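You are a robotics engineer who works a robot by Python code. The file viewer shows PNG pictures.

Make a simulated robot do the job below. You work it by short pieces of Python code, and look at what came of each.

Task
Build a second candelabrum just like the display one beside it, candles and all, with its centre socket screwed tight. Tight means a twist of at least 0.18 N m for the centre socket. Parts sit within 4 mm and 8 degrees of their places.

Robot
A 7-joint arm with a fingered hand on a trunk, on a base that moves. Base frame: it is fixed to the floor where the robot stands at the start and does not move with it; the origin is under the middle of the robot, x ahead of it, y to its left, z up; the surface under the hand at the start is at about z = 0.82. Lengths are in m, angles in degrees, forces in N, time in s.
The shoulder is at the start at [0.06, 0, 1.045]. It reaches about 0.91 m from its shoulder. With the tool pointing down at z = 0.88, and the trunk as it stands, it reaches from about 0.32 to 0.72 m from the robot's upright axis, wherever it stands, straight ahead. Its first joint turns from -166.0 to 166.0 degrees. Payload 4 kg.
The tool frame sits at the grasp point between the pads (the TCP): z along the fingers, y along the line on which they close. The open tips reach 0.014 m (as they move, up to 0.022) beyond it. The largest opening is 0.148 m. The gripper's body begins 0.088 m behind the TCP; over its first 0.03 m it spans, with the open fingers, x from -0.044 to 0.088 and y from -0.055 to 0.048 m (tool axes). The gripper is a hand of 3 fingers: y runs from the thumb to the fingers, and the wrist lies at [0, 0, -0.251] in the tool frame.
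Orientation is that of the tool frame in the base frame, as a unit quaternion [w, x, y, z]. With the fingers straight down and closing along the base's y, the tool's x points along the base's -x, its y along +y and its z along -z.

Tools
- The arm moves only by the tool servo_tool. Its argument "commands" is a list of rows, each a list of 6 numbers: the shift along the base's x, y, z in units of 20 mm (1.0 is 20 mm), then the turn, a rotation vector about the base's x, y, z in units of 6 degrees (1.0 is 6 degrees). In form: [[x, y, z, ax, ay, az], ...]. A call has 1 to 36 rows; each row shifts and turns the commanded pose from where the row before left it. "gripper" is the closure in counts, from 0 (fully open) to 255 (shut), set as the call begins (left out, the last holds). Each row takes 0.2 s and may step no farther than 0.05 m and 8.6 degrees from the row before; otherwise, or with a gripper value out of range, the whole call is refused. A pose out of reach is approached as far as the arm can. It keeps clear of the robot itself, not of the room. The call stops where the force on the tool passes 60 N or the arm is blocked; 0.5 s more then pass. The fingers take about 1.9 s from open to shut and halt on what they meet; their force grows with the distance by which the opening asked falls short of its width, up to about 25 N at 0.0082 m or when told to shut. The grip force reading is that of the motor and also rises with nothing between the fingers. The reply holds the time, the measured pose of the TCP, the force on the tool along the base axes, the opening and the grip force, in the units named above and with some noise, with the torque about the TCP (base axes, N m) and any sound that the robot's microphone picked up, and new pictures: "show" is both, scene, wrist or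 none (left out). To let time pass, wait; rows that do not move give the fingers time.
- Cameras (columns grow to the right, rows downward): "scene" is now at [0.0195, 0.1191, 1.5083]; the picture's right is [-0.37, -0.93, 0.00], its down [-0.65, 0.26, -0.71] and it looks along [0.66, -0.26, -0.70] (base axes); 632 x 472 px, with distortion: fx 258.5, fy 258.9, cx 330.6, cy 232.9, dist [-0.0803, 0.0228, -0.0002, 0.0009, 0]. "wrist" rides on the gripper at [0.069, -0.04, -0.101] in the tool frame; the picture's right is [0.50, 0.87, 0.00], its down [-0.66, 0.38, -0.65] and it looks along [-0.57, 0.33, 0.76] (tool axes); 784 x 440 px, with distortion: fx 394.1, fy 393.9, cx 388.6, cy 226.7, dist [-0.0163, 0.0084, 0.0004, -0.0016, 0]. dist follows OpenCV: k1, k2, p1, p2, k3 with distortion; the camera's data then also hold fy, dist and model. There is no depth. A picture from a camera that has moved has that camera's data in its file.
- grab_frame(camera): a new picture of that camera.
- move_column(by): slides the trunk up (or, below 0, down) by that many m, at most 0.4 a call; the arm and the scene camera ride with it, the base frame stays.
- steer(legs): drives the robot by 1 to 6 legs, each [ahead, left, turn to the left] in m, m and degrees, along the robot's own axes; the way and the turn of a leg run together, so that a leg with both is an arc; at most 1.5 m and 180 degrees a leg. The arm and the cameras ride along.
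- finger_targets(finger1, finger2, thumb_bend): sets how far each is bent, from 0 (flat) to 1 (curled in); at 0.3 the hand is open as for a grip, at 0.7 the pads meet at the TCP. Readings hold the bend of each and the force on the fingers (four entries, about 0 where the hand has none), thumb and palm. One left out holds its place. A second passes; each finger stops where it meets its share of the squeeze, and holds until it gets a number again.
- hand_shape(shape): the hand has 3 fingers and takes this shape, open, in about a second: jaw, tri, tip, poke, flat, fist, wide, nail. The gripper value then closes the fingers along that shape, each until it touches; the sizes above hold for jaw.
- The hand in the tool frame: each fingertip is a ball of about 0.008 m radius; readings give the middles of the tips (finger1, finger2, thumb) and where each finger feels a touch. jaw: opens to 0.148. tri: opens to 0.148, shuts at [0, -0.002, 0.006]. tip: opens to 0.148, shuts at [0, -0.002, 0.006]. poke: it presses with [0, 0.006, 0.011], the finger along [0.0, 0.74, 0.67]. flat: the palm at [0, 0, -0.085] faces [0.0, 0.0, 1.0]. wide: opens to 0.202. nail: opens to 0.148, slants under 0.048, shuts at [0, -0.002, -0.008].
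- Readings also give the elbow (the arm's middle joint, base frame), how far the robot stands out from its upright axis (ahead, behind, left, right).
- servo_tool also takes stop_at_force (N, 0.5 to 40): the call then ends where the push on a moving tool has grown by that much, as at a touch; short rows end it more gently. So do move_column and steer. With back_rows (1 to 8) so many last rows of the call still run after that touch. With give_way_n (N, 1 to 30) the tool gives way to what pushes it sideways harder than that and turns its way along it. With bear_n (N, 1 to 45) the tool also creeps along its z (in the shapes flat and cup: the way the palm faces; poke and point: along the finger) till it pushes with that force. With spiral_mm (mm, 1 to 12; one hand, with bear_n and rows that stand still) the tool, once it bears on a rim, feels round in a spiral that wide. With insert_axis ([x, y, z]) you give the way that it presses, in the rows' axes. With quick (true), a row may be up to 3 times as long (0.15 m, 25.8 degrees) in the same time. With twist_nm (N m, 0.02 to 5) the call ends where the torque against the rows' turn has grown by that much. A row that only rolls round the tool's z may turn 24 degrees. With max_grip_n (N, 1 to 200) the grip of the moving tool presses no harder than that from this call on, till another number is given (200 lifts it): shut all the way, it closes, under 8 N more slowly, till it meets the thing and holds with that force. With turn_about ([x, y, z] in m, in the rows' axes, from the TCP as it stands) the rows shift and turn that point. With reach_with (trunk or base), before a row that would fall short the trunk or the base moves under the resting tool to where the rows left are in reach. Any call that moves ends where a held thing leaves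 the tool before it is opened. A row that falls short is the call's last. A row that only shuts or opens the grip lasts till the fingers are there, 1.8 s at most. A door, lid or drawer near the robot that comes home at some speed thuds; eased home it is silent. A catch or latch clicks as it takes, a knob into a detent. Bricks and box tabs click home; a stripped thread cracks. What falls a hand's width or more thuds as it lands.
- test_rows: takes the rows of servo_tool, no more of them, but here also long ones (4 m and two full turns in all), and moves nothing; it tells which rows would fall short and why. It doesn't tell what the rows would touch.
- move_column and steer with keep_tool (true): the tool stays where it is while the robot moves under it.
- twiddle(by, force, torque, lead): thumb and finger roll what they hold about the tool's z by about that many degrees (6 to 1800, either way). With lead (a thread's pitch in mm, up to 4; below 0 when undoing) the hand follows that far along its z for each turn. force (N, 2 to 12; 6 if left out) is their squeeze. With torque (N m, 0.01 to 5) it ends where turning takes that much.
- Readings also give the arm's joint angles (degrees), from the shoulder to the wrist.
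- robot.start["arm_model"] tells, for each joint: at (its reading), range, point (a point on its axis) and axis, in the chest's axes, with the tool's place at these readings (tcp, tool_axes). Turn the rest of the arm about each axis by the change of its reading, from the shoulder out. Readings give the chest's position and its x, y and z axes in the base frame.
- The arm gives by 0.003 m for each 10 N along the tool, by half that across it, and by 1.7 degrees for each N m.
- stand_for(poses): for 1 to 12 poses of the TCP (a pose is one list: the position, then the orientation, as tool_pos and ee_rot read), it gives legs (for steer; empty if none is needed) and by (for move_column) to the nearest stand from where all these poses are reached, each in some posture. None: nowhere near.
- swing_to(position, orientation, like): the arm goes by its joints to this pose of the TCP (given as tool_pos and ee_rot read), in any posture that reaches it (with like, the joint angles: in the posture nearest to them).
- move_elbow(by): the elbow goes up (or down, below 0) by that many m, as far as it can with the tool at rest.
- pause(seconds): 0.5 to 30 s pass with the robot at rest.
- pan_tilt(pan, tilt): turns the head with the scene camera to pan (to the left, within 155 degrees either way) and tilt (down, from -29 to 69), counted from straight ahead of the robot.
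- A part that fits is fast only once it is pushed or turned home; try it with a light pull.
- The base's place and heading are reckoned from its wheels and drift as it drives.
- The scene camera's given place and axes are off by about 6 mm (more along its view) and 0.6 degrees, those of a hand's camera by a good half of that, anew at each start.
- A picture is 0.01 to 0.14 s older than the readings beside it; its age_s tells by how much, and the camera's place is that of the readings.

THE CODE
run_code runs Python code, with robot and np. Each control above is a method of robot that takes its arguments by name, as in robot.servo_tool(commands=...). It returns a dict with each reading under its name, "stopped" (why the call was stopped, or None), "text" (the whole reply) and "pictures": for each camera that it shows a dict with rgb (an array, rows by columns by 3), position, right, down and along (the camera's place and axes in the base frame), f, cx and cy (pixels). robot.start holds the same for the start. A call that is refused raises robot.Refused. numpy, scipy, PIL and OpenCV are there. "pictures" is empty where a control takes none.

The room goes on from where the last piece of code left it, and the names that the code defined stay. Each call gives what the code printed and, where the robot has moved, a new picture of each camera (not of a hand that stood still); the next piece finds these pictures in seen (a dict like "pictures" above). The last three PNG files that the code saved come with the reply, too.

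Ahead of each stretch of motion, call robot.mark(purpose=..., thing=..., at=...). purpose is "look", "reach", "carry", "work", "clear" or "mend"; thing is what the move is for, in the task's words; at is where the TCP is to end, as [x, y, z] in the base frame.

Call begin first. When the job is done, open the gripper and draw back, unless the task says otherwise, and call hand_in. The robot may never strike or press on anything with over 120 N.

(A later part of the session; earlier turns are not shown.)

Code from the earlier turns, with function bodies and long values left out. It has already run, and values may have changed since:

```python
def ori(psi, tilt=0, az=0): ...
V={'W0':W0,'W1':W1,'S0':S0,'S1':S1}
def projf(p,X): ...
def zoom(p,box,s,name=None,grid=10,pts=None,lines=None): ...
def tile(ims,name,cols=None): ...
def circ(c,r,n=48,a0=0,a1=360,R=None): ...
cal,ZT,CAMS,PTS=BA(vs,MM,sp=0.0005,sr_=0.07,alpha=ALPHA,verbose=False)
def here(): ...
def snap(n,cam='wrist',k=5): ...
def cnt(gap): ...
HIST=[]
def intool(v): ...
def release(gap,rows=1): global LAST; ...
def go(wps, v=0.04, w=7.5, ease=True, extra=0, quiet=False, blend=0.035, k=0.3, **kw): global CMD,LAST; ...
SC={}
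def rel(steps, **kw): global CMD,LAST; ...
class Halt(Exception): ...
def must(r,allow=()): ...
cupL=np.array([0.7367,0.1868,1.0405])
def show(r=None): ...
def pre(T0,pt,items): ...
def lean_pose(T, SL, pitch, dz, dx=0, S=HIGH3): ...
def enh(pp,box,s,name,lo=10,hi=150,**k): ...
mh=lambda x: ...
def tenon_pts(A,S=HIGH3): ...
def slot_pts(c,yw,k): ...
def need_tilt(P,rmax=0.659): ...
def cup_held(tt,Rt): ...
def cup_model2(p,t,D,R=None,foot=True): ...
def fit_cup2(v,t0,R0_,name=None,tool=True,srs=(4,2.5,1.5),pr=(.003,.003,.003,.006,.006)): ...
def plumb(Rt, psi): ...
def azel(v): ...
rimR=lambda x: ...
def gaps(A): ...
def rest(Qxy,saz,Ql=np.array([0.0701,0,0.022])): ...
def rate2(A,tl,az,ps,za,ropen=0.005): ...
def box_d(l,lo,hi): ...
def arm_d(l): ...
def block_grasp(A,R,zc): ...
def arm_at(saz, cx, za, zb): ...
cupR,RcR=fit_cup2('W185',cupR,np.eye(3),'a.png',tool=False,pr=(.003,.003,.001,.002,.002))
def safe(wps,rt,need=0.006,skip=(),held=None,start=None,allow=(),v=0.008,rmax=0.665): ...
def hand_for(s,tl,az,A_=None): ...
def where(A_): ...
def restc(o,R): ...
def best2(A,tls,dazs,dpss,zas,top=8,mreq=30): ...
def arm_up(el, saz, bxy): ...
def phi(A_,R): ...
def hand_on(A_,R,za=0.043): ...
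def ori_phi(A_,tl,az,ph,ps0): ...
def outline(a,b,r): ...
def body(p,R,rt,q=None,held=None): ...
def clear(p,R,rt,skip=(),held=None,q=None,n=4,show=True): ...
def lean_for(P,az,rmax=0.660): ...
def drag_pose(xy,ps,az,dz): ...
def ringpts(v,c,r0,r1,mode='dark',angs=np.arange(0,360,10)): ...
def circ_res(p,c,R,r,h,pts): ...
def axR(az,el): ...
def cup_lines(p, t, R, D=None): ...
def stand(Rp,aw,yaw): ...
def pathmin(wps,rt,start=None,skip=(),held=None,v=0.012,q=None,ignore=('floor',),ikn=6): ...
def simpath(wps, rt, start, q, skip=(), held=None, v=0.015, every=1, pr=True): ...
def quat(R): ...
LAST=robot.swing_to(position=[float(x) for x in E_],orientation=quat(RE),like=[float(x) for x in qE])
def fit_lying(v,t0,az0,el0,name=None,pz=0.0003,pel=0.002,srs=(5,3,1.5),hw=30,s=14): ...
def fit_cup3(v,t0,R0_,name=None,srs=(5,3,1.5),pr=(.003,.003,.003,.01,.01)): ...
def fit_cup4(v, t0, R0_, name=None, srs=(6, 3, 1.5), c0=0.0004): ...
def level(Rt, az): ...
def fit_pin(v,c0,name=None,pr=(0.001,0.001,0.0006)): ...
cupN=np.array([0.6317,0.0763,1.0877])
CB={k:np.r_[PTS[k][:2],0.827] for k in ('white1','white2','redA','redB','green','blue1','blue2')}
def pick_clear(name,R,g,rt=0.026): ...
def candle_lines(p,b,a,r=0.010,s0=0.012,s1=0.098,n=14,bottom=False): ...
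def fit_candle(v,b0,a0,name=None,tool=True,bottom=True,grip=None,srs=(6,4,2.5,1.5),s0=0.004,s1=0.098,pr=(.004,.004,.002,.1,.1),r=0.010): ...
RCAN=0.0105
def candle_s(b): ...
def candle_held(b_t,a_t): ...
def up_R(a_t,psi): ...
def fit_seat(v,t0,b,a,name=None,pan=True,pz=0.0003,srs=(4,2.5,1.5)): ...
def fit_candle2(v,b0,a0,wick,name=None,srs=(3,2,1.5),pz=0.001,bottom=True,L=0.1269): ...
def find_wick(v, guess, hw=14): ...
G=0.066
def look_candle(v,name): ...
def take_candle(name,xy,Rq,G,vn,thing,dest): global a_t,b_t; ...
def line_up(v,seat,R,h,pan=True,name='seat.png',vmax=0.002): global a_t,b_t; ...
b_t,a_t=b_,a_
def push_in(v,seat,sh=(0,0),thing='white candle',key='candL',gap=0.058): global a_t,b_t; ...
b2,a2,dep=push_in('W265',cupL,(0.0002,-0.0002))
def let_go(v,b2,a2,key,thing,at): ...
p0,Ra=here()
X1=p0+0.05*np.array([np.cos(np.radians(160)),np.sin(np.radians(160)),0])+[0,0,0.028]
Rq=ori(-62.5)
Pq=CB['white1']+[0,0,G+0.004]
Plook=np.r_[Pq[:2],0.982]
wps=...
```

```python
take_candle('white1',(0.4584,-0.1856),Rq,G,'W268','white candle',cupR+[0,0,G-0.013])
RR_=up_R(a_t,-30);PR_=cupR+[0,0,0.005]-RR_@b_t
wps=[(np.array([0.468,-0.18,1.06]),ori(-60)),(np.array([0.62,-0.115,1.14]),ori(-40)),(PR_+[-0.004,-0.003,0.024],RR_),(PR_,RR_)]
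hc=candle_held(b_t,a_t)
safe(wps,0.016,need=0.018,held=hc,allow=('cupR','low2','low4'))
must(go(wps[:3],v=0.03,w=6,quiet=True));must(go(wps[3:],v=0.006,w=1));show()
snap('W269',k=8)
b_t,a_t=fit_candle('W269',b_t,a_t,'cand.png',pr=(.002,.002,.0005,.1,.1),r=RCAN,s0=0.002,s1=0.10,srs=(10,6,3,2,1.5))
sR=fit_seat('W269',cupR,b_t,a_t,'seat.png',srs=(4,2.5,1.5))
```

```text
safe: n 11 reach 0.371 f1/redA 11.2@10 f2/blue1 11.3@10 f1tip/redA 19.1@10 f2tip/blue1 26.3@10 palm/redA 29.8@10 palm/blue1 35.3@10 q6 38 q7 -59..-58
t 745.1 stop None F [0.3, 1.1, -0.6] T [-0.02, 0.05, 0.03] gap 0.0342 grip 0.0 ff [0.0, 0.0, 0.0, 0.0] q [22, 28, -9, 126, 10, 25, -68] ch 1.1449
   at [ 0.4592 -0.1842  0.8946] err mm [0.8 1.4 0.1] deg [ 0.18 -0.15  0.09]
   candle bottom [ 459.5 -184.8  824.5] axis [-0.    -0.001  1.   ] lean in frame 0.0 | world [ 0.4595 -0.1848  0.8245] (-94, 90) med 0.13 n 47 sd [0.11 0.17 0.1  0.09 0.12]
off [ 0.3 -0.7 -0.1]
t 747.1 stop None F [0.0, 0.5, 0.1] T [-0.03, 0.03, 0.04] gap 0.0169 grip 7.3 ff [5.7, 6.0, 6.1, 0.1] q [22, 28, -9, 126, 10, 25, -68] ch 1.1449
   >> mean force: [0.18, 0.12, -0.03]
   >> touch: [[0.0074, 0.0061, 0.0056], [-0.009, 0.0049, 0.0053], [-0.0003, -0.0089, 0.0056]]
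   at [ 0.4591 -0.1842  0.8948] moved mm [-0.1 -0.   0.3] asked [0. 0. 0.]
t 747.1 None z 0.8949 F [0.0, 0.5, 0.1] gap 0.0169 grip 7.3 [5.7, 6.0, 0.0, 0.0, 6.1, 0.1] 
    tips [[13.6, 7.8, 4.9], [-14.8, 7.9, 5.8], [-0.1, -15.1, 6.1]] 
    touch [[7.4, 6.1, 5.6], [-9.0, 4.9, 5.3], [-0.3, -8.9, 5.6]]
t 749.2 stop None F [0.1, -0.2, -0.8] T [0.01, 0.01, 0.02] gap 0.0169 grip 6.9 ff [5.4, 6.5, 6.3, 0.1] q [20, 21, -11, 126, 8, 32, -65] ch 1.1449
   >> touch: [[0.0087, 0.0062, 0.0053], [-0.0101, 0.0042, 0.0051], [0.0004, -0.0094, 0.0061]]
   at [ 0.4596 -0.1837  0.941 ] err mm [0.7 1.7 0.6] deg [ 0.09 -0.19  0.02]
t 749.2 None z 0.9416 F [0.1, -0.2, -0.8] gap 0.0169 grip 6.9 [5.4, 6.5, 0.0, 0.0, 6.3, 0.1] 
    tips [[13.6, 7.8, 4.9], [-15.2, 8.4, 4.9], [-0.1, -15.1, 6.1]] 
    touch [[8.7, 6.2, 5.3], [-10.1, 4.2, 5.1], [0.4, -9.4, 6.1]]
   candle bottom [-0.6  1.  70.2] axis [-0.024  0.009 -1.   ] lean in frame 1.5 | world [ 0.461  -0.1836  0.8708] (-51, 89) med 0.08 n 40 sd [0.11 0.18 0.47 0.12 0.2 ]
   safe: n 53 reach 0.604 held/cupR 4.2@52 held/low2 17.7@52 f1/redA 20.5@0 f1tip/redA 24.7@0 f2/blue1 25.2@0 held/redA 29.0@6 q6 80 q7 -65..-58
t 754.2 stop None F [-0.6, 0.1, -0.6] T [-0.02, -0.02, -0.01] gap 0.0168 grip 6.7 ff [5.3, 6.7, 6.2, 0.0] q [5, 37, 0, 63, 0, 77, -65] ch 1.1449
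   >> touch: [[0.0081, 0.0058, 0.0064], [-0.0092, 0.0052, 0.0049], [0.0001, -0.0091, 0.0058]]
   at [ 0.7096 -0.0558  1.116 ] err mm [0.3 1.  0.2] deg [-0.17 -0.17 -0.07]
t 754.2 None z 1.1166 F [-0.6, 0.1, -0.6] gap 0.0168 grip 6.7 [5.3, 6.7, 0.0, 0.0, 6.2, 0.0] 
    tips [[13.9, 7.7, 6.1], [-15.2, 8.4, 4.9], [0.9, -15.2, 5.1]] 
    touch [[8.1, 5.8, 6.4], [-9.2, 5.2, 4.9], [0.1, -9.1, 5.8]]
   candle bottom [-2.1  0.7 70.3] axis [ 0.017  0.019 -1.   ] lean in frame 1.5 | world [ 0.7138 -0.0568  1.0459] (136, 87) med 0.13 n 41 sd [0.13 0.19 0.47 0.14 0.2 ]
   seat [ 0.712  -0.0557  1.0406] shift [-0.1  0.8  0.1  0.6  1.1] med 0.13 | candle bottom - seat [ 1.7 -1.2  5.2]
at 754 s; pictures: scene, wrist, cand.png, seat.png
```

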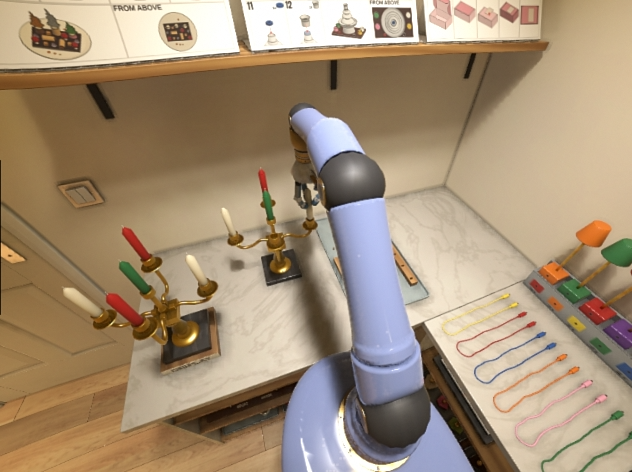

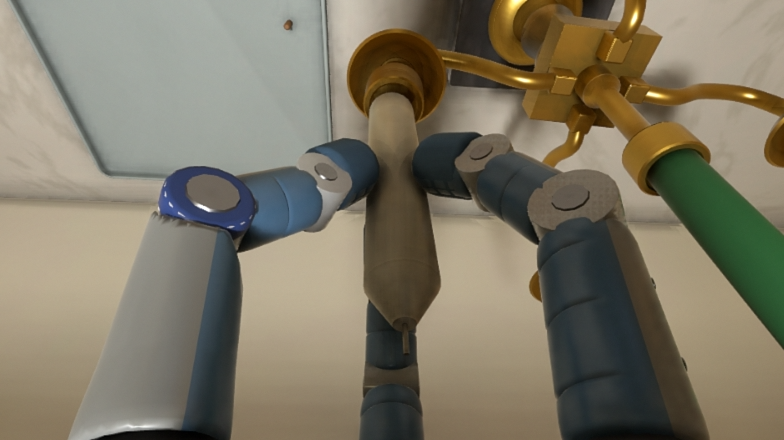

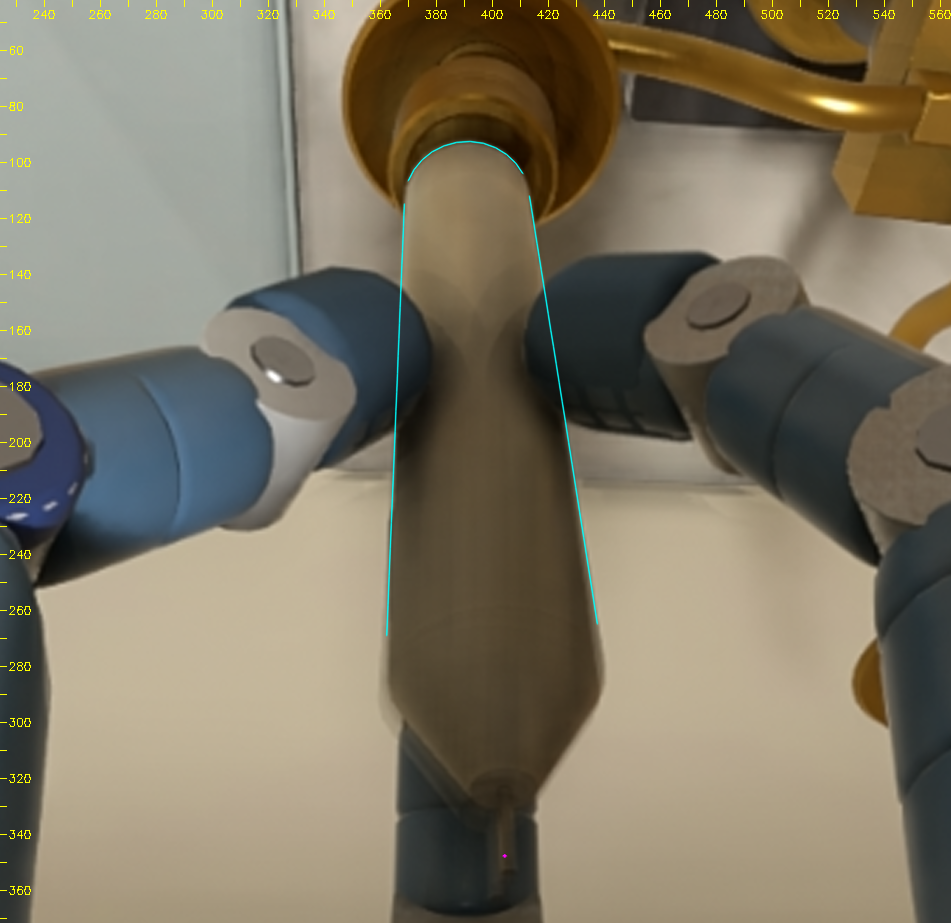

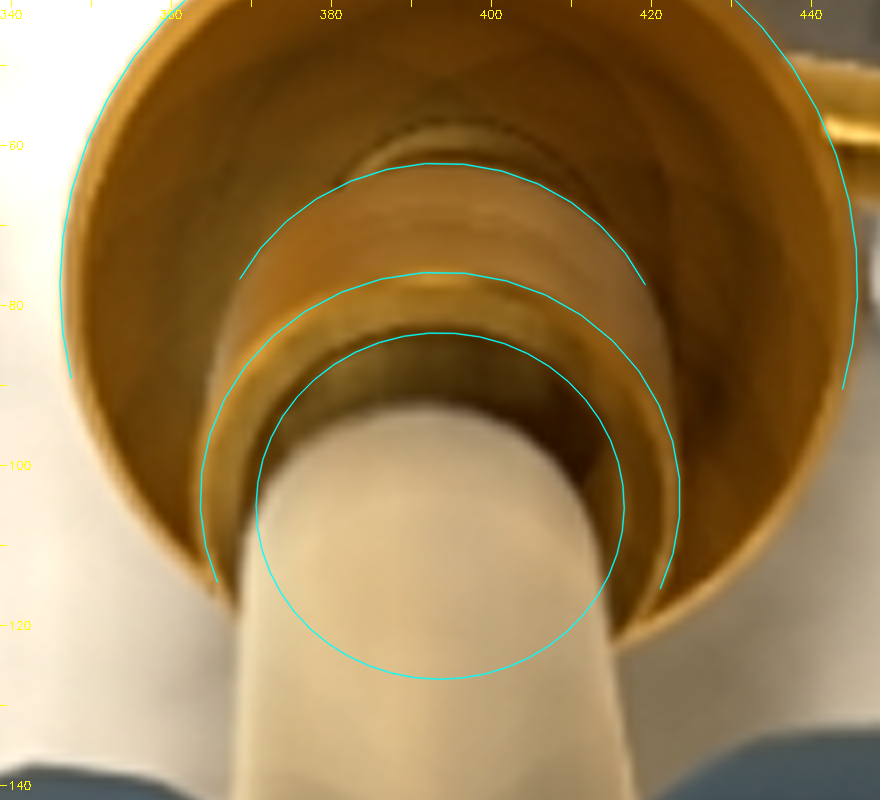

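```python
snap('W269b',k=8)
b_t,a_t=fit_candle('W269b',b_t,a_t,None,pr=(.002,.002,.0005,.1,.1),r=RCAN,s0=0.002,s1=0.10,srs=(6,3,2,1.5))
sR=fit_seat('W269b',sR,b_t,a_t,None,srs=(2.5,1.5))
RR_=up_R(a_t,-30)
sR,e=line_up('W270',np.array([0.7119,-0.0562,1.0406]),RR_,0.002)
```

```text
candle bottom [-2.   0.5 70.4] axis [ 0.016  0.022 -1.   ] lean in frame 1.6 | world [ 0.7135 -0.0569  1.0457] (132, 87) med 0.08 n 41 sd [0.13 0.19 0.47 0.14 0.2 ]
   seat [ 0.712  -0.0556  1.0406] shift [-0.   0.  -0.   0.7  1.1] med 0.14 | candle bottom - seat [ 1.5 -1.3  5.1]
t 755.6 stop None F [-0.1, -0.4, -0.3] T [-0.01, 0.0, 0.0] gap 0.017 grip 6.6 ff [6.5, 6.9, 5.2, 0.1] q [6, 39, 0, 60, 1, 80, -66] ch 1.1449
   >> touch: [[0.0095, 0.0065, 0.0055], [-0.01, 0.006, 0.0049], [-0.0003, -0.0077, 0.0049]]
   at [ 0.71   -0.0583  1.1122] err mm [-0.2 -0.7 -0.8] deg [-0.39 -0.08 -0.25]
   candle bottom [-1.3  0.7 70.5] axis [ 0.009  0.02  -1.   ] lean in frame 1.3 | world [ 0.7114 -0.0569  1.0417] (24, 90) med 0.08 n 41 sd [0.14 0.19 0.46 0.15 0.21]
   seat [ 0.7112 -0.0572  1.0404] shift [-0.7 -1.  -0.2  0.4  0.8] med 0.24 | candle bottom - seat [0.1 0.3 1.2]
at 756 s; pictures: scene, wrist, seat.png
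```

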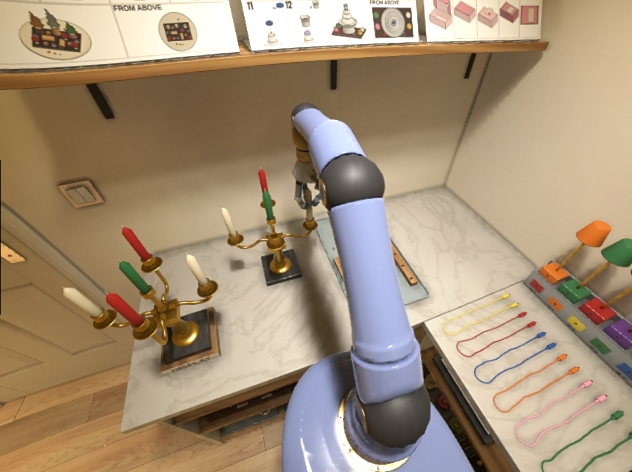

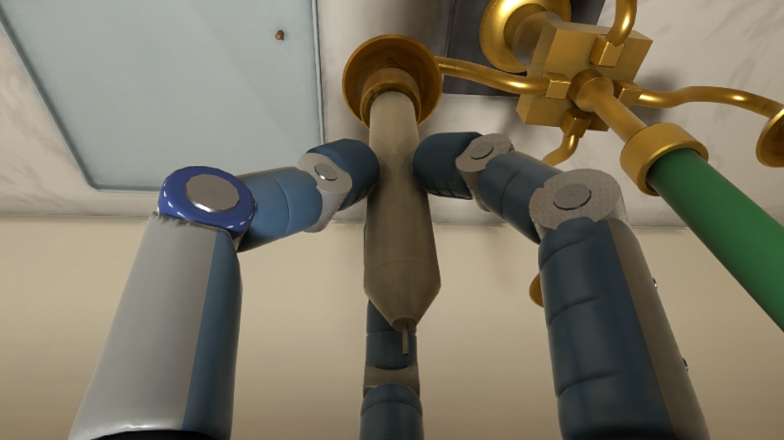

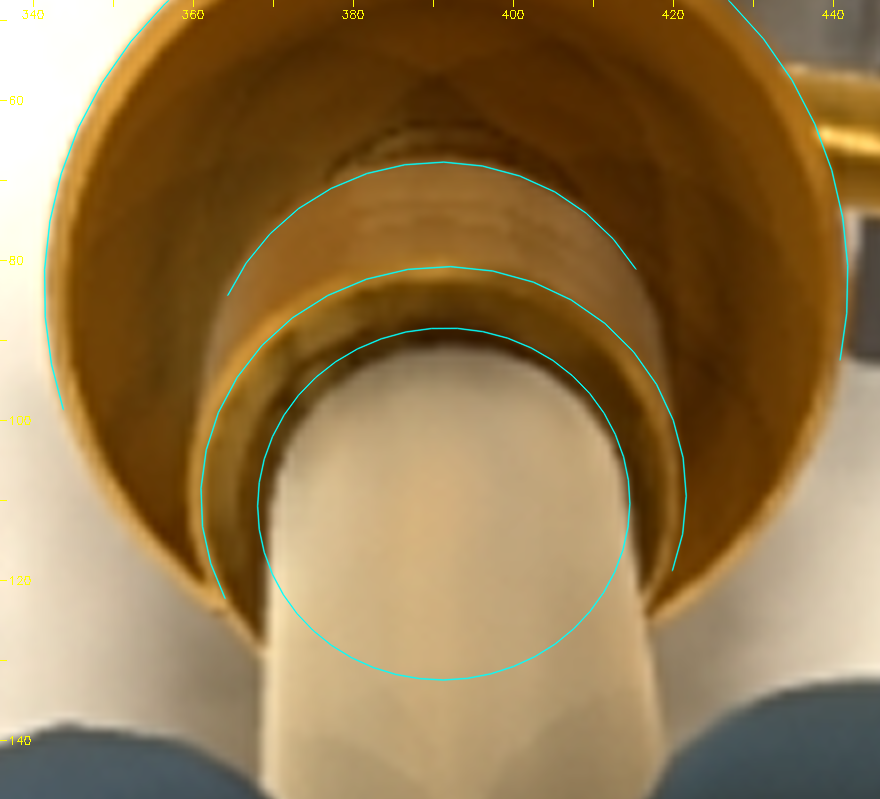

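```python
b2,a2,dep=push_in('W271',cupR,(-0.0003,-0.0008))
```

```text
t 758.6 stop stopped in row 11: the force on the tool changed by as much as was asked; the commanded pose now lies on the row's line, as far along as the tool got F [-0.6, -0.2, 0.8] T [0.01, 0.0, -0.01] gap 0.0175 grip 7.1 ff [7.7, 7.2, 4.1, 0.1] q [6, 39, 0, 62, 1, 77, -66] ch 1.1449
   >> touch: [[0.0093, 0.0061, 0.0066], [-0.0099, 0.0054, 0.0046], [0.0005, -0.0094, 0.0049]]
   >> stopped in row 11: the force on the tool changed by as much as was asked; the commanded pose now lies on the row's line, as far along as the tool got
   at [ 0.7106 -0.0591  1.0949] moved mm [  0.6  -0.9 -17.2] asked [ -0.3  -0.8 -20.4]
t 758.6 stopped in row 11: the force on the tool changed by as much as was asked; the commanded pose now lies on the row's line, as far along as the tool got z 1.095 F [-0.6, -0.2, 0.8] gap 0.0175 grip 7.1 [7.7, 7.2, 0.1, 0.0, 4.1, 0.1] 
    tips [[13.9, 7.7, 6.1], [-15.2, 8.4, 4.9], [0.8, -15.1, 5.4]] 
    touch [[9.3, 6.1, 6.6], [-9.9, 5.4, 4.6], [0.5, -9.4, 4.9]]
   candle bottom [-0.8  1.1 70.5] axis [-0.01   0.016 -1.   ] lean in frame 1.1 | world [ 0.7119 -0.0571  1.0245] (-35, 89) med 0.10 n 26 sd [0.17 0.27 0.5  0.27 0.42]
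depth mm 16.1 wick pred [[400.6 360.7]]
at 759 s; pictures: scene, wrist, cand.png
```

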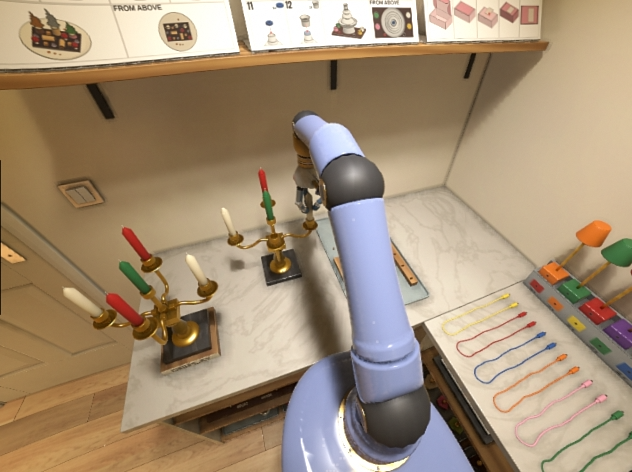

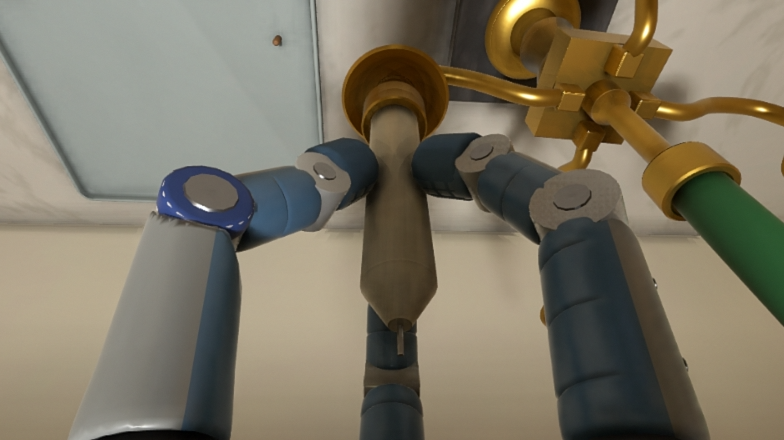

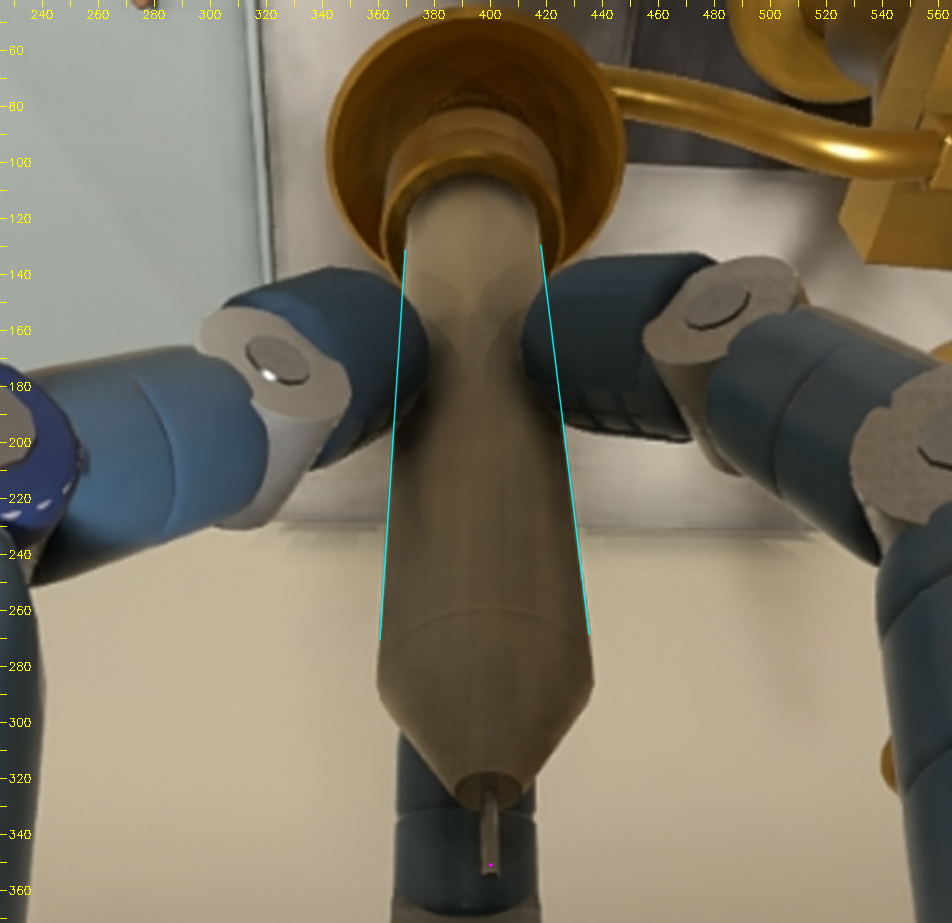

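```python
p0,Ra=here();X1=p0+0.05*np.array([np.cos(np.radians(240)),np.sin(np.radians(240)),0])+[0,0,0.025]
let_go('W272',b2,a2,'candR','white candle',X1)
for psi in (-20,-30,-40,-50): print(psi,pick_clear('redA',ori(psi),G,0.025)[0])
Rq=ori(-30);Pq=CB['redA']+[0,0,G+0.004];Plook=np.r_[Pq[:2],0.982]
wps=[(X1,Ra),(np.array([0.62,-0.135,1.115]),Rq),(np.array([0.503,-0.142,1.05]),Rq),(Plook,Rq)]
safe.blend=0.02;safe(wps,0.037,need=0.009);safe.blend=0.035
safe(wps[1:],0.037,need=0.018,start=wps[0])
must(go(wps[:1],v=0.014,w=4,ease=False,quiet=True))
robot.mark(purpose='reach',thing='red candle',at=[float(x) for x in Pq])
must(go(wps[1:],v=0.032,w=7,gripper=cnt(0.035),max_grip_n=200))
snap('W273');b_=look_candle('W273','redA');print(CB['redA'])
```

```text
released: gap 0.0585 F [1.1, -0.6, 0.4]
   candle bottom [-1.4  1.5 70.5] axis [-0.008 -0.    -1.   ] lean in frame 0.4 | world [ 0.7128 -0.057   1.024 ] (-77, 89) med 0.11 n 48 sd [0.12 0.2  0.5  0.22 0.37]
-20 (np.float64(0.022906061042368087), 'th', 'blue1')
-30 (np.float64(0.025792570301677163), 'f2', 'blue1')
-40 (np.float64(0.01886168475836337), 'f2', 'blue1')
-50 (np.float64(0.01145643930455466), 'f2', 'blue1')
   safe: n 41 reach 0.600 f2tip/candR 10.4@1 f2/candR 12.7@2 f1tip/candR 14.7@1 f1/candR 17.1@2 thtip/candR 26.2@0 th/candR 27.2@0 q6 78 q7 -82..-67
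   safe: n 34 reach 0.587 f2/candR 26.1@0 f2tip/candR 27.2@0 f2tip/redA 32.4@33 f1tip/redA 32.4@33 thtip/redA 32.4@33 f1/candR 35.4@0 q6 77 q7 -82..-71
t 764.1 stop None F [0.2, -1.1, -0.3] T [-0.04, -0.02, -0.01] gap 0.0345 grip 0.0 ff [0.0, 0.1, 0.0, 0.0] q [20, 17, -2, 121, 1, 41, -83] ch 1.145
   at [ 0.4924 -0.1425  0.9832] err mm [-1.1 -0.3  1.2] deg [ 0.27  0.07 -0.1 ]
   candle bottom [ 492.7 -141.5  824.5] axis [-0.  0.  1.] lean in frame 0.0 | world [ 0.4927 -0.1415  0.8245] (145, 90) med 0.09 n 48 sd [0.04 0.29 0.1  0.07 0.15]
[ 0.4936 -0.1422  0.8245]
at 764 s; pictures: scene, wrist, cand.png
```

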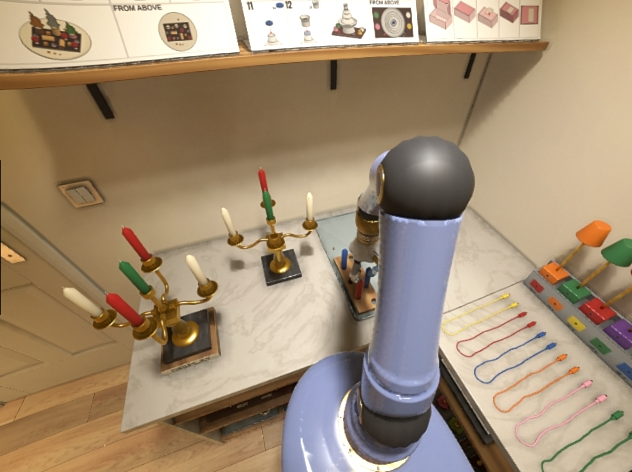

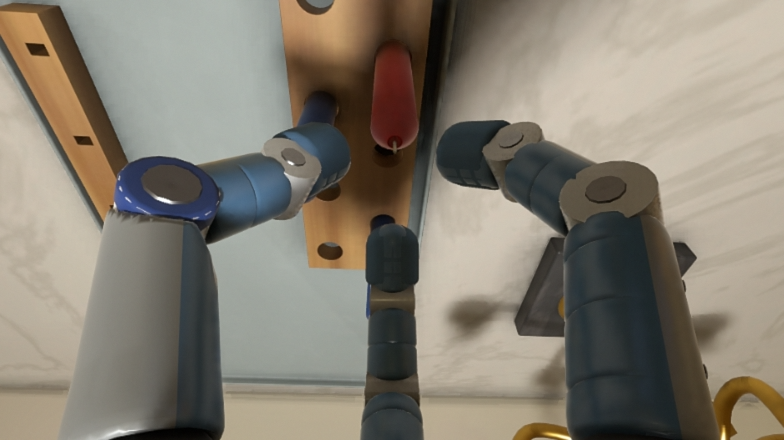

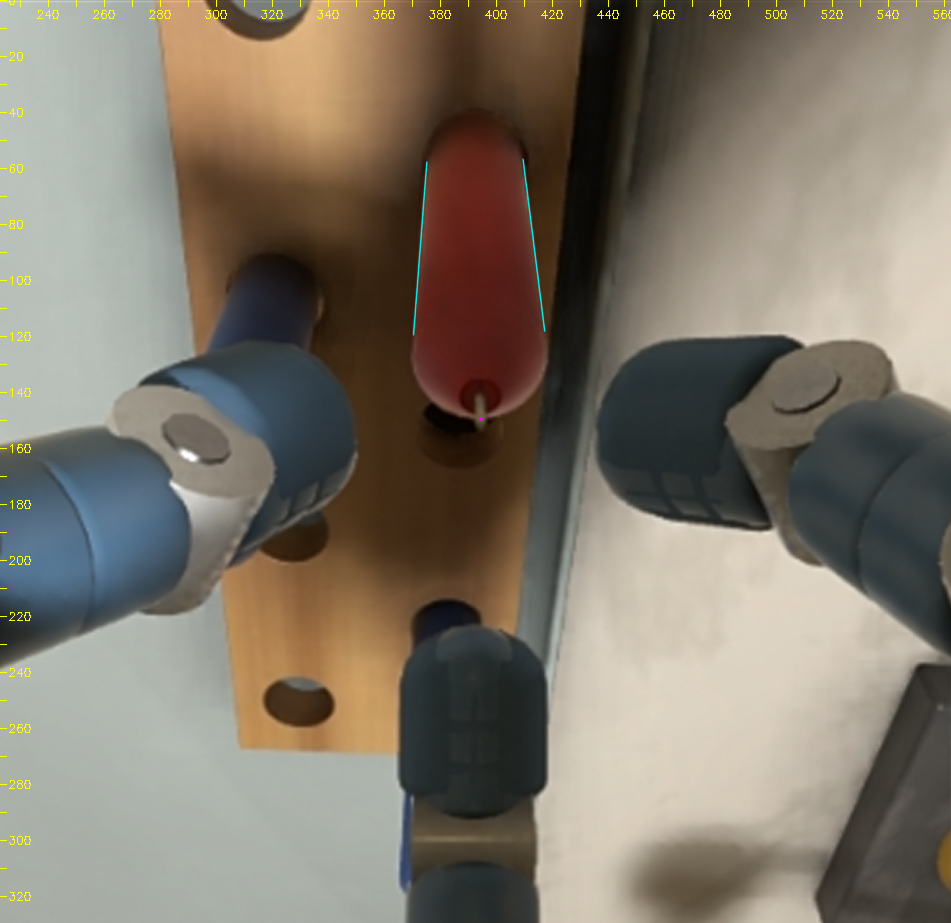

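```python
take_candle('redA',(0.4931,-0.1418),Rq,G,'W274','red candle',cupN+[0,0,G-0.013])
RN_=up_R(a_t,-92);PN_=cupN+[0,0,0.005]-RN_@b_t
wps=[(np.array([0.50,-0.13,1.06]),ori(-38)),(np.array([0.575,0.03,1.19]),ori(-82)),(PN_+[-0.004,-0.002,0.024],RN_),(PN_,RN_)]
hc=candle_held(b_t,a_t)
safe(wps,0.016,need=0.018,held=hc,allow=('cupN','highN'))
must(go(wps[:3],v=0.03,w=6,quiet=True));must(go(wps[3:],v=0.006,w=1));show()
snap('W275',k=2);snap('W275',k=8)
b_t,a_t=fit_candle('W275',b_t,a_t,'cand.png',pr=(.002,.002,.0005,.1,.1),r=RCAN,s0=0.002,s1=0.10,srs=(10,6,3,2,1.5))
sN=fit_seat('W275',cupN,b_t,a_t,'seat.png',srs=(4,2.5,1.5))
```

```text
safe: n 11 reach 0.383 f2/blue1 26.0@6 f2tip/blue1 27.9@5 th/blue1 29.6@6 palm/blue1 30.3@10 thtip/blue1 30.9@5 f2tip/block 40.5@10 q6 39 q7 -82..-82
t 766.6 stop None F [0.8, -1.5, 0.1] T [0.03, -0.02, 0.02] gap 0.0345 grip 0.0 ff [0.0, 0.1, 0.0, 0.0] q [21, 29, -1, 124, 2, 26, -84] ch 1.1449
   at [ 0.4927 -0.1431  0.8954] err mm [-0.4 -1.3  0.9] deg [ 0.2   0.04 -0.12]
   candle bottom [ 494.1 -141.8  824.5] axis [ 0.001 -0.001  1.   ] lean in frame 0.1 | world [ 0.4941 -0.1418  0.8245] (-54, 90) med 0.15 n 48 sd [0.03 0.21 0.1  0.05 0.14]
off [ 1.4  1.3 -0.9]
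t 768.0 stop None F [0.5, -0.2, 0.6] T [-0.01, -0.02, -0.02] gap 0.0172 grip 6.9 ff [5.6, 5.7, 5.9, 0.0] q [21, 29, -1, 124, 2, 26, -84] ch 1.1449
   >> mean force: [-0.07, 0.02, 0.32]
   >> touch: [[0.0088, 0.0048, 0.006], [-0.0095, 0.0048, 0.0061], [-0.0003, -0.0101, 0.0059]]
   at [ 0.4935 -0.1411  0.8943] moved mm [ 0.8  2.  -1. ] asked [0.9 0.8 0. ]
t 768.0 None z 0.8932 F [0.5, -0.2, 0.6] gap 0.0172 grip 6.9 [5.6, 5.7, 0.0, 0.0, 5.9, 0.0] 
    tips [[13.9, 8.1, 5.6], [-14.9, 8.6, 6.0], [-0.7, -15.5, 5.9]] 
    touch [[8.8, 4.8, 6.0], [-9.5, 4.8, 6.1], [-0.3, -10.1, 5.9]]
t 770.1 stop None F [0.3, -0.2, -0.3] T [-0.02, -0.01, 0.01] gap 0.0171 grip 6.9 ff [5.2, 5.6, 6.4, 0.1] q [20, 22, -1, 123, 1, 34, -83] ch 1.1449
   >> touch: [[0.0094, 0.0041, 0.0058], [-0.0093, 0.0051, 0.0058], [0.0005, -0.0101, 0.0066]]
   at [ 0.4951 -0.1407  0.9427] err mm [1.  0.6 1.9] deg [ 0.16  0.03 -0.16]
t 770.1 None z 0.9431 F [0.3, -0.2, -0.3] gap 0.0171 grip 6.9 [5.2, 5.6, 0.1, 0.0, 6.4, 0.1] 
    tips [[13.6, 8.1, 5.6], [-14.9, 8.6, 6.0], [-0.7, -15.5, 5.9]] 
    touch [[9.4, 4.1, 5.8], [-9.3, 5.1, 5.8], [0.5, -10.1, 6.6]]
   candle bottom [ 0.3 -2.4 70.4] axis [-0.024  0.038 -0.999] lean in frame 2.6 | world [ 0.4936 -0.1424  0.8723] (24, 87) med 0.29 n 43 sd [0.12 0.19 0.47 0.14 0.22]
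   safe: n 53 reach 0.557 held/cupN 4.2@52 held/highN 16.5@52 f2/blue1 31.8@0 f2tip/blue1 32.6@0 held/panN 33.1@52 thtip/blue1 33.6@0 q6 79 q7 -81..12
t 775.1 stop None F [-0.1, 0.5, 0.2] T [0.01, -0.01, -0.01] gap 0.0176 grip 6.9 ff [4.3, 5.6, 7.8, 0.0] q [-7, 21, 3, 80, -3, 76, 13] ch 1.1449
   >> touch: [[0.0072, 0.0047, 0.0062], [-0.0101, 0.0041, 0.005], [0.0002, -0.0113, 0.006]]
   at [0.6312 0.0782 1.1624] err mm [-0.3  0.4 -0.7] deg [-0.03 -0.06  0.23]
t 775.1 None z 1.1632 F [-0.1, 0.5, 0.2] gap 0.0176 grip 6.9 [4.3, 5.6, 0.1, 0.0, 7.8, 0.0] 
    tips [[12.2, 7.1, 5.9], [-13.9, 6.1, 4.9], [0.4, -17.4, 5.7]] 
    touch [[7.2, 4.7, 6.2], [-10.1, 4.1, 5.0], [0.2, -11.3, 6.0]]
   candle bottom [ 2.8 -5.3 70.3] axis [-0.051  0.061 -0.997] lean in frame 4.6 | world [0.6287 0.0793 1.0919] (-53, 88) med 0.26 n 38 sd [0.13 0.2  0.47 0.15 0.23]
   seat [0.6312 0.0753 1.0878] shift [-0.5 -1.   0.1 -0.2 -0.2] med 0.20 | candle bottom - seat [-2.5  4.   4.2]
at 775 s; pictures: scene, wrist, cand.png, seat.png
```

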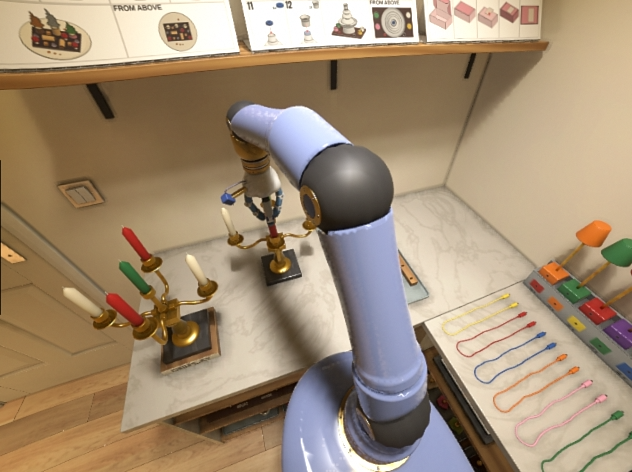

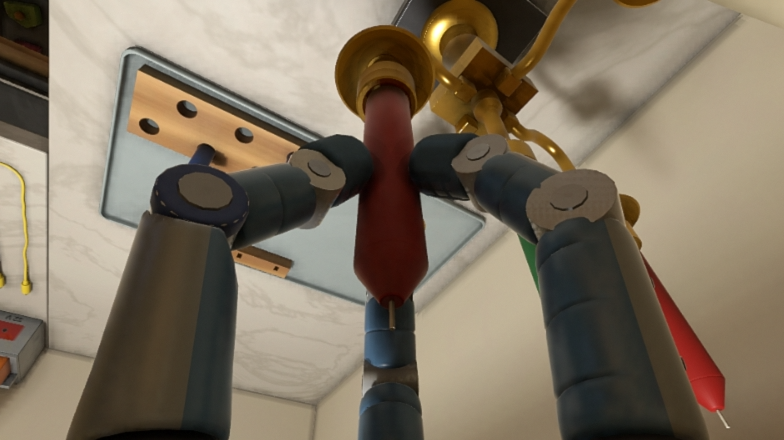

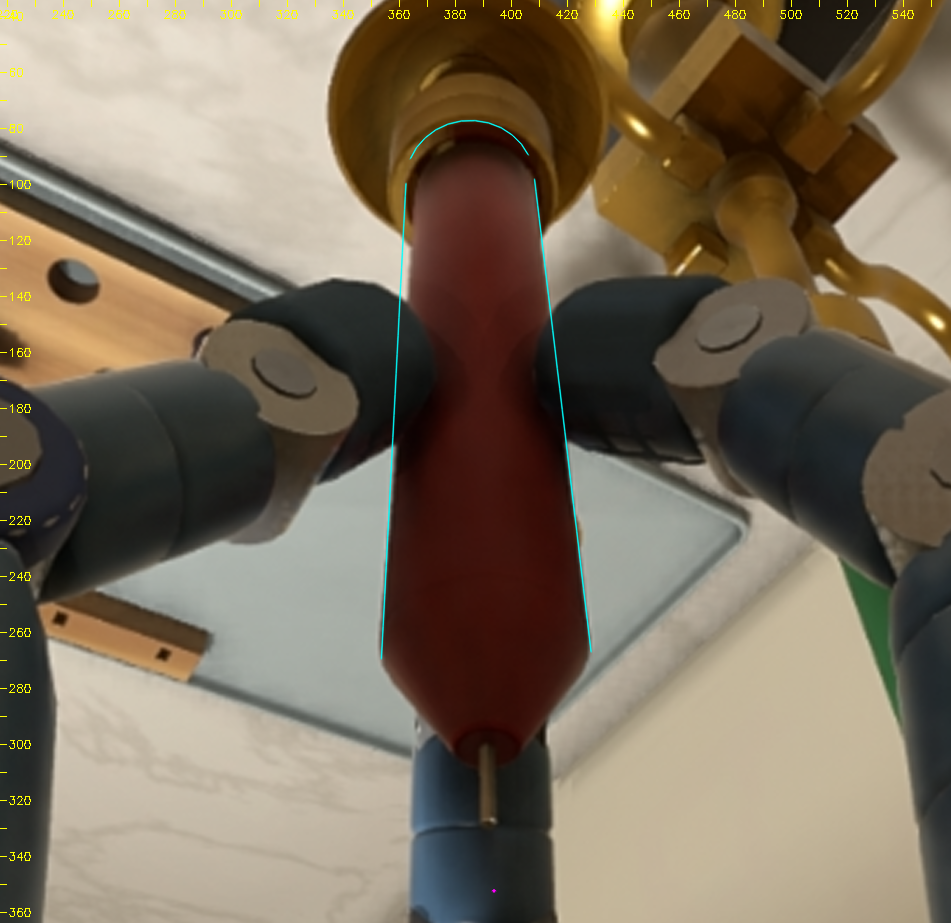

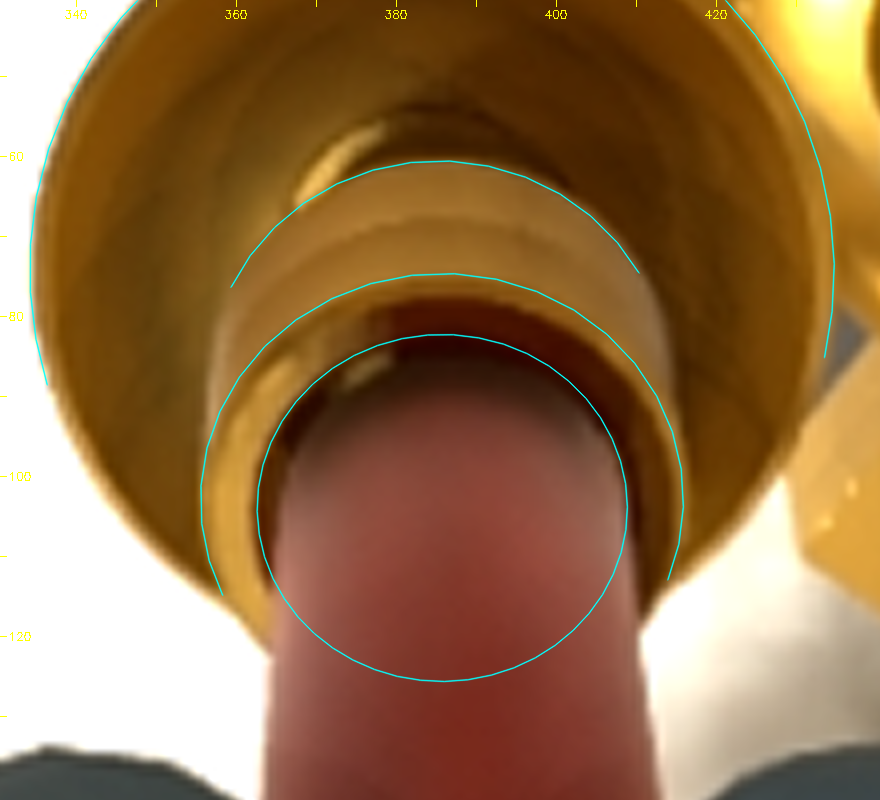

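```python
tile([zoom(intool(k),(330,50,460,380),2.8) for k in ('W274','W275')],'both.png')
b0=np.array([0,0,0.078]);a0=np.array([1e-4,0,-1.])
b2,a2=fit_candle2('W275',b0,a0,(392.0,328.3),None,srs=(8,5,3,1.5),pz=0.01,bottom=False)
sN=fit_seat('W275',cupN,b2,a2,None,srs=(3,1.5))
```

```text
candle bottom [ 0.7 -3.9 78.8] axis [-0.025  0.041 -0.999] at tips [-1.1 -0.9] | world [0.6304 0.077  1.0836] (-20, 90) med 0.22 wick res [ 0.4 -0. ]
   seat [0.6312 0.0753 1.0878] shift [-0.5 -1.   0.1 -0.2 -0.2] med 0.19 | candle bottom - seat [-0.9  1.6 -4.2]
at 775 s; pictures: both.png
```

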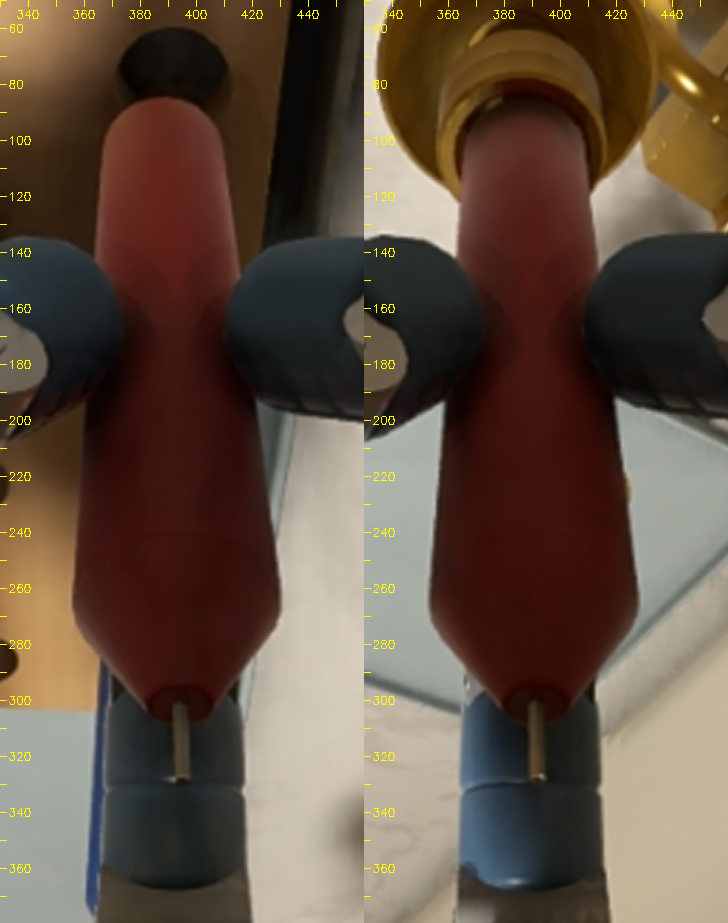

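```python
b1,a1=fit_candle2('W274',np.array([0,0,0.078]),a0,(395.0,329.0),'c274.png',srs=(8,5,3,1.5),pz=0.01)
b2,a2=fit_candle2('W275',b1,a1,(392.0,328.3),'c275.png',srs=(3,2,1.5),pz=0.001)
sN=fit_seat('W275',cupN,b2,a2,None,srs=(3,1.5))
p=CAMS['W275']
H=[projf(p,circ(np.r_[CB[k][:2],0.8368],0.011)) for k in CB]
zoom(p,(100,40,330,220),4,'block275.png',lines=H)
print([ (h['r']['time_s'],h['r']['force'],h['r']['finger forces'],h['r'].get('sound')) for h in HIST[-6:]])
```

```text
candle bottom [-2.2 -1.  77.8] axis [ 0.009  0.017 -1.   ] at tips [-1.5  0.2] | world [ 0.4964 -0.1425  0.8649] (87, 89) med 0.10 wick res [0.1 0. ]
   candle bottom [-2.6 -1.3 77.8] axis [ 0.012  0.013 -1.   ] at tips [-1.8 -0.3] | world [0.6329 0.0736 1.0848] (125, 87) med 0.14 wick res [-0.1  0. ]
   seat [0.6312 0.0753 1.0878] shift [-0.5 -1.   0.1 -0.2 -0.2] med 0.19 | candle bottom - seat [ 1.6 -1.7 -3. ]
[(766.6, [0.8, -1.5, 0.1], [0.0, 0.1, 0.1, 0.1, 0.0, 0.0], None), (768.0, [0.5, -0.2, 0.6], [5.6, 5.7, 0.0, 0.0, 5.9, 0.0], None), (769.3, [1.0, -0.4, -1.1], [5.9, 5.6, 0.0, 0.0, 6.1, 0.1], None), (770.1, [0.3, -0.2, -0.3], [5.2, 5.6, 0.1, 0.0, 6.4, 0.1], None), (773.6, [0.2, -0.4, 0.2], [5.2, 5.6, 0.0, 0.0, 7.5, 0.0], None), (775.1, [-0.1, 0.5, 0.2], [4.3, 5.6, 0.1, 0.0, 7.8, 0.0], None)]
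at 775 s; pictures: c274.png, c275.png, block275.png
```

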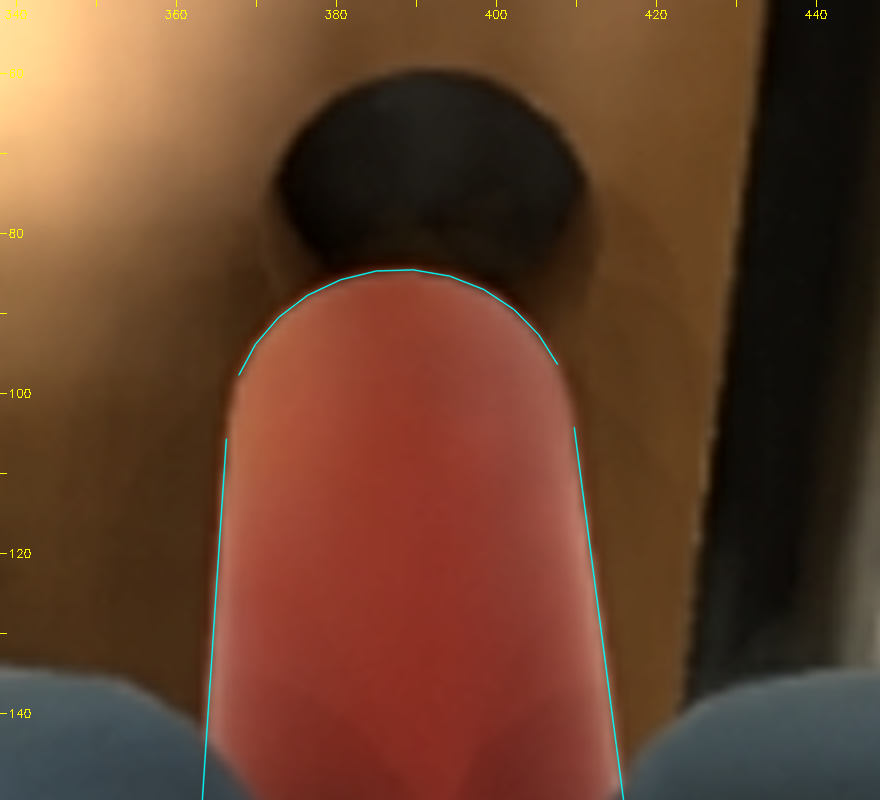

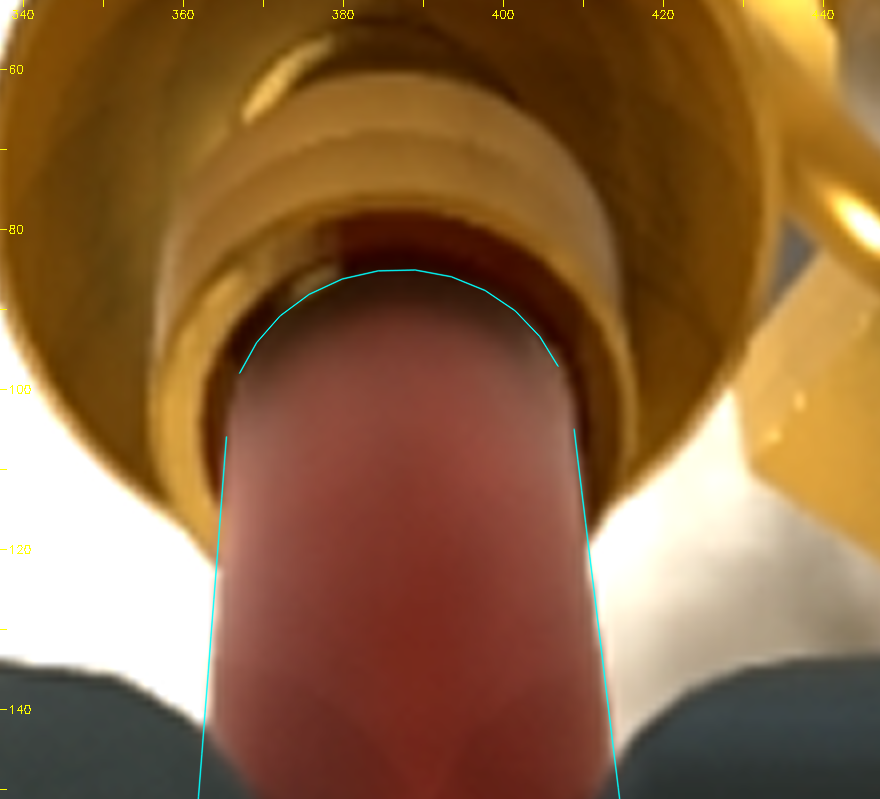

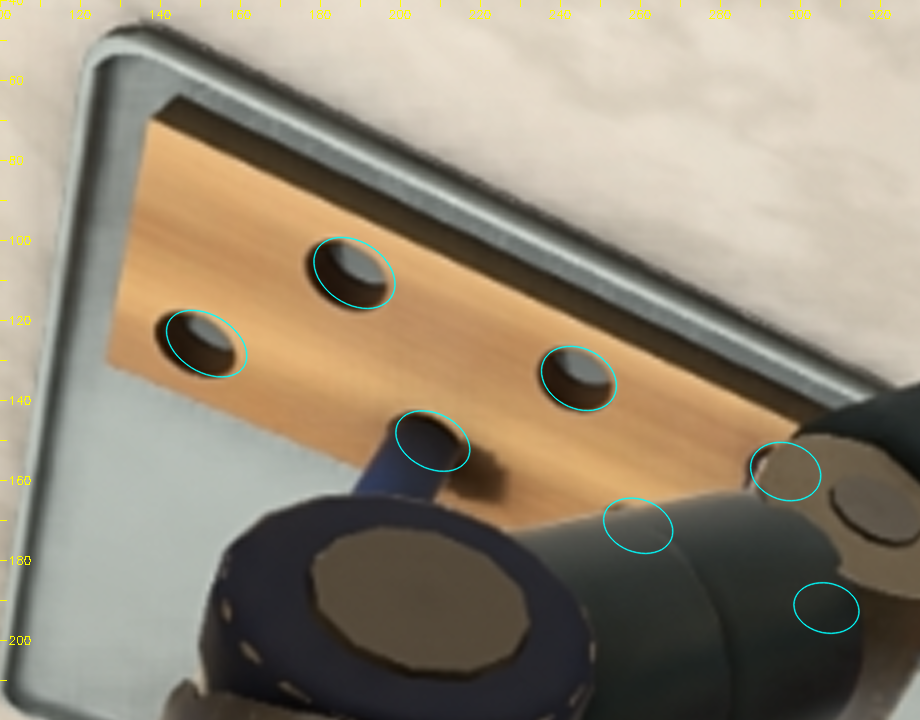

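```python
b_t,a_t=b2,a2
rel([([-0.0004,0.0006,0],1),([0,0,-0.004],3),([-0.0003,0.0003,-0.0145],6)],stop_at_force=2.6);show()
snap('W276',k=2);snap('W276',k=8)
zoom(intool('W276'),(300,20,480,380),2.6,'w276.png')
```

```text
t 777.9 stop stopped in row 10: the force on the tool changed by as much as was asked; the commanded pose now lies on the row's line, as far along as the tool got F [0.3, -1.1, -0.3] T [0.02, 0.0, 0.01] gap 0.0177 grip 5.6 ff [4.0, 6.3, 5.8, 0.0] q [-7, 21, 3, 82, -3, 73, 13] ch 1.1449
   >> touch: [[0.0081, 0.0052, 0.0065], [-0.0114, 0.0054, 0.0065], [-0.0011, -0.0097, 0.0046]]
   >> stopped in row 10: the force on the tool changed by as much as was asked; the commanded pose now lies on the row's line, as far along as the tool got
   at [0.6313 0.0768 1.1488] moved mm [  0.1  -1.4 -13.7] asked [ -0.7   0.9 -18.5]
t 777.9 stopped in row 10: the force on the tool changed by as much as was asked; the commanded pose now lies on the row's line, as far along as the tool got z 1.1492 F [0.3, -1.1, -0.3] gap 0.0177 grip 5.6 [4.0, 6.3, 0.0, 0.0, 5.8, 0.0] 
    tips [[12.2, 7.1, 5.9], [-16.1, 8.2, 5.7], [0.2, -14.4, 5.0]] 
    touch [[8.1, 5.2, 6.5], [-11.4, 5.4, 6.5], [-1.1, -9.7, 4.6]]
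at 778 s; pictures: scene, wrist, w276.png
```

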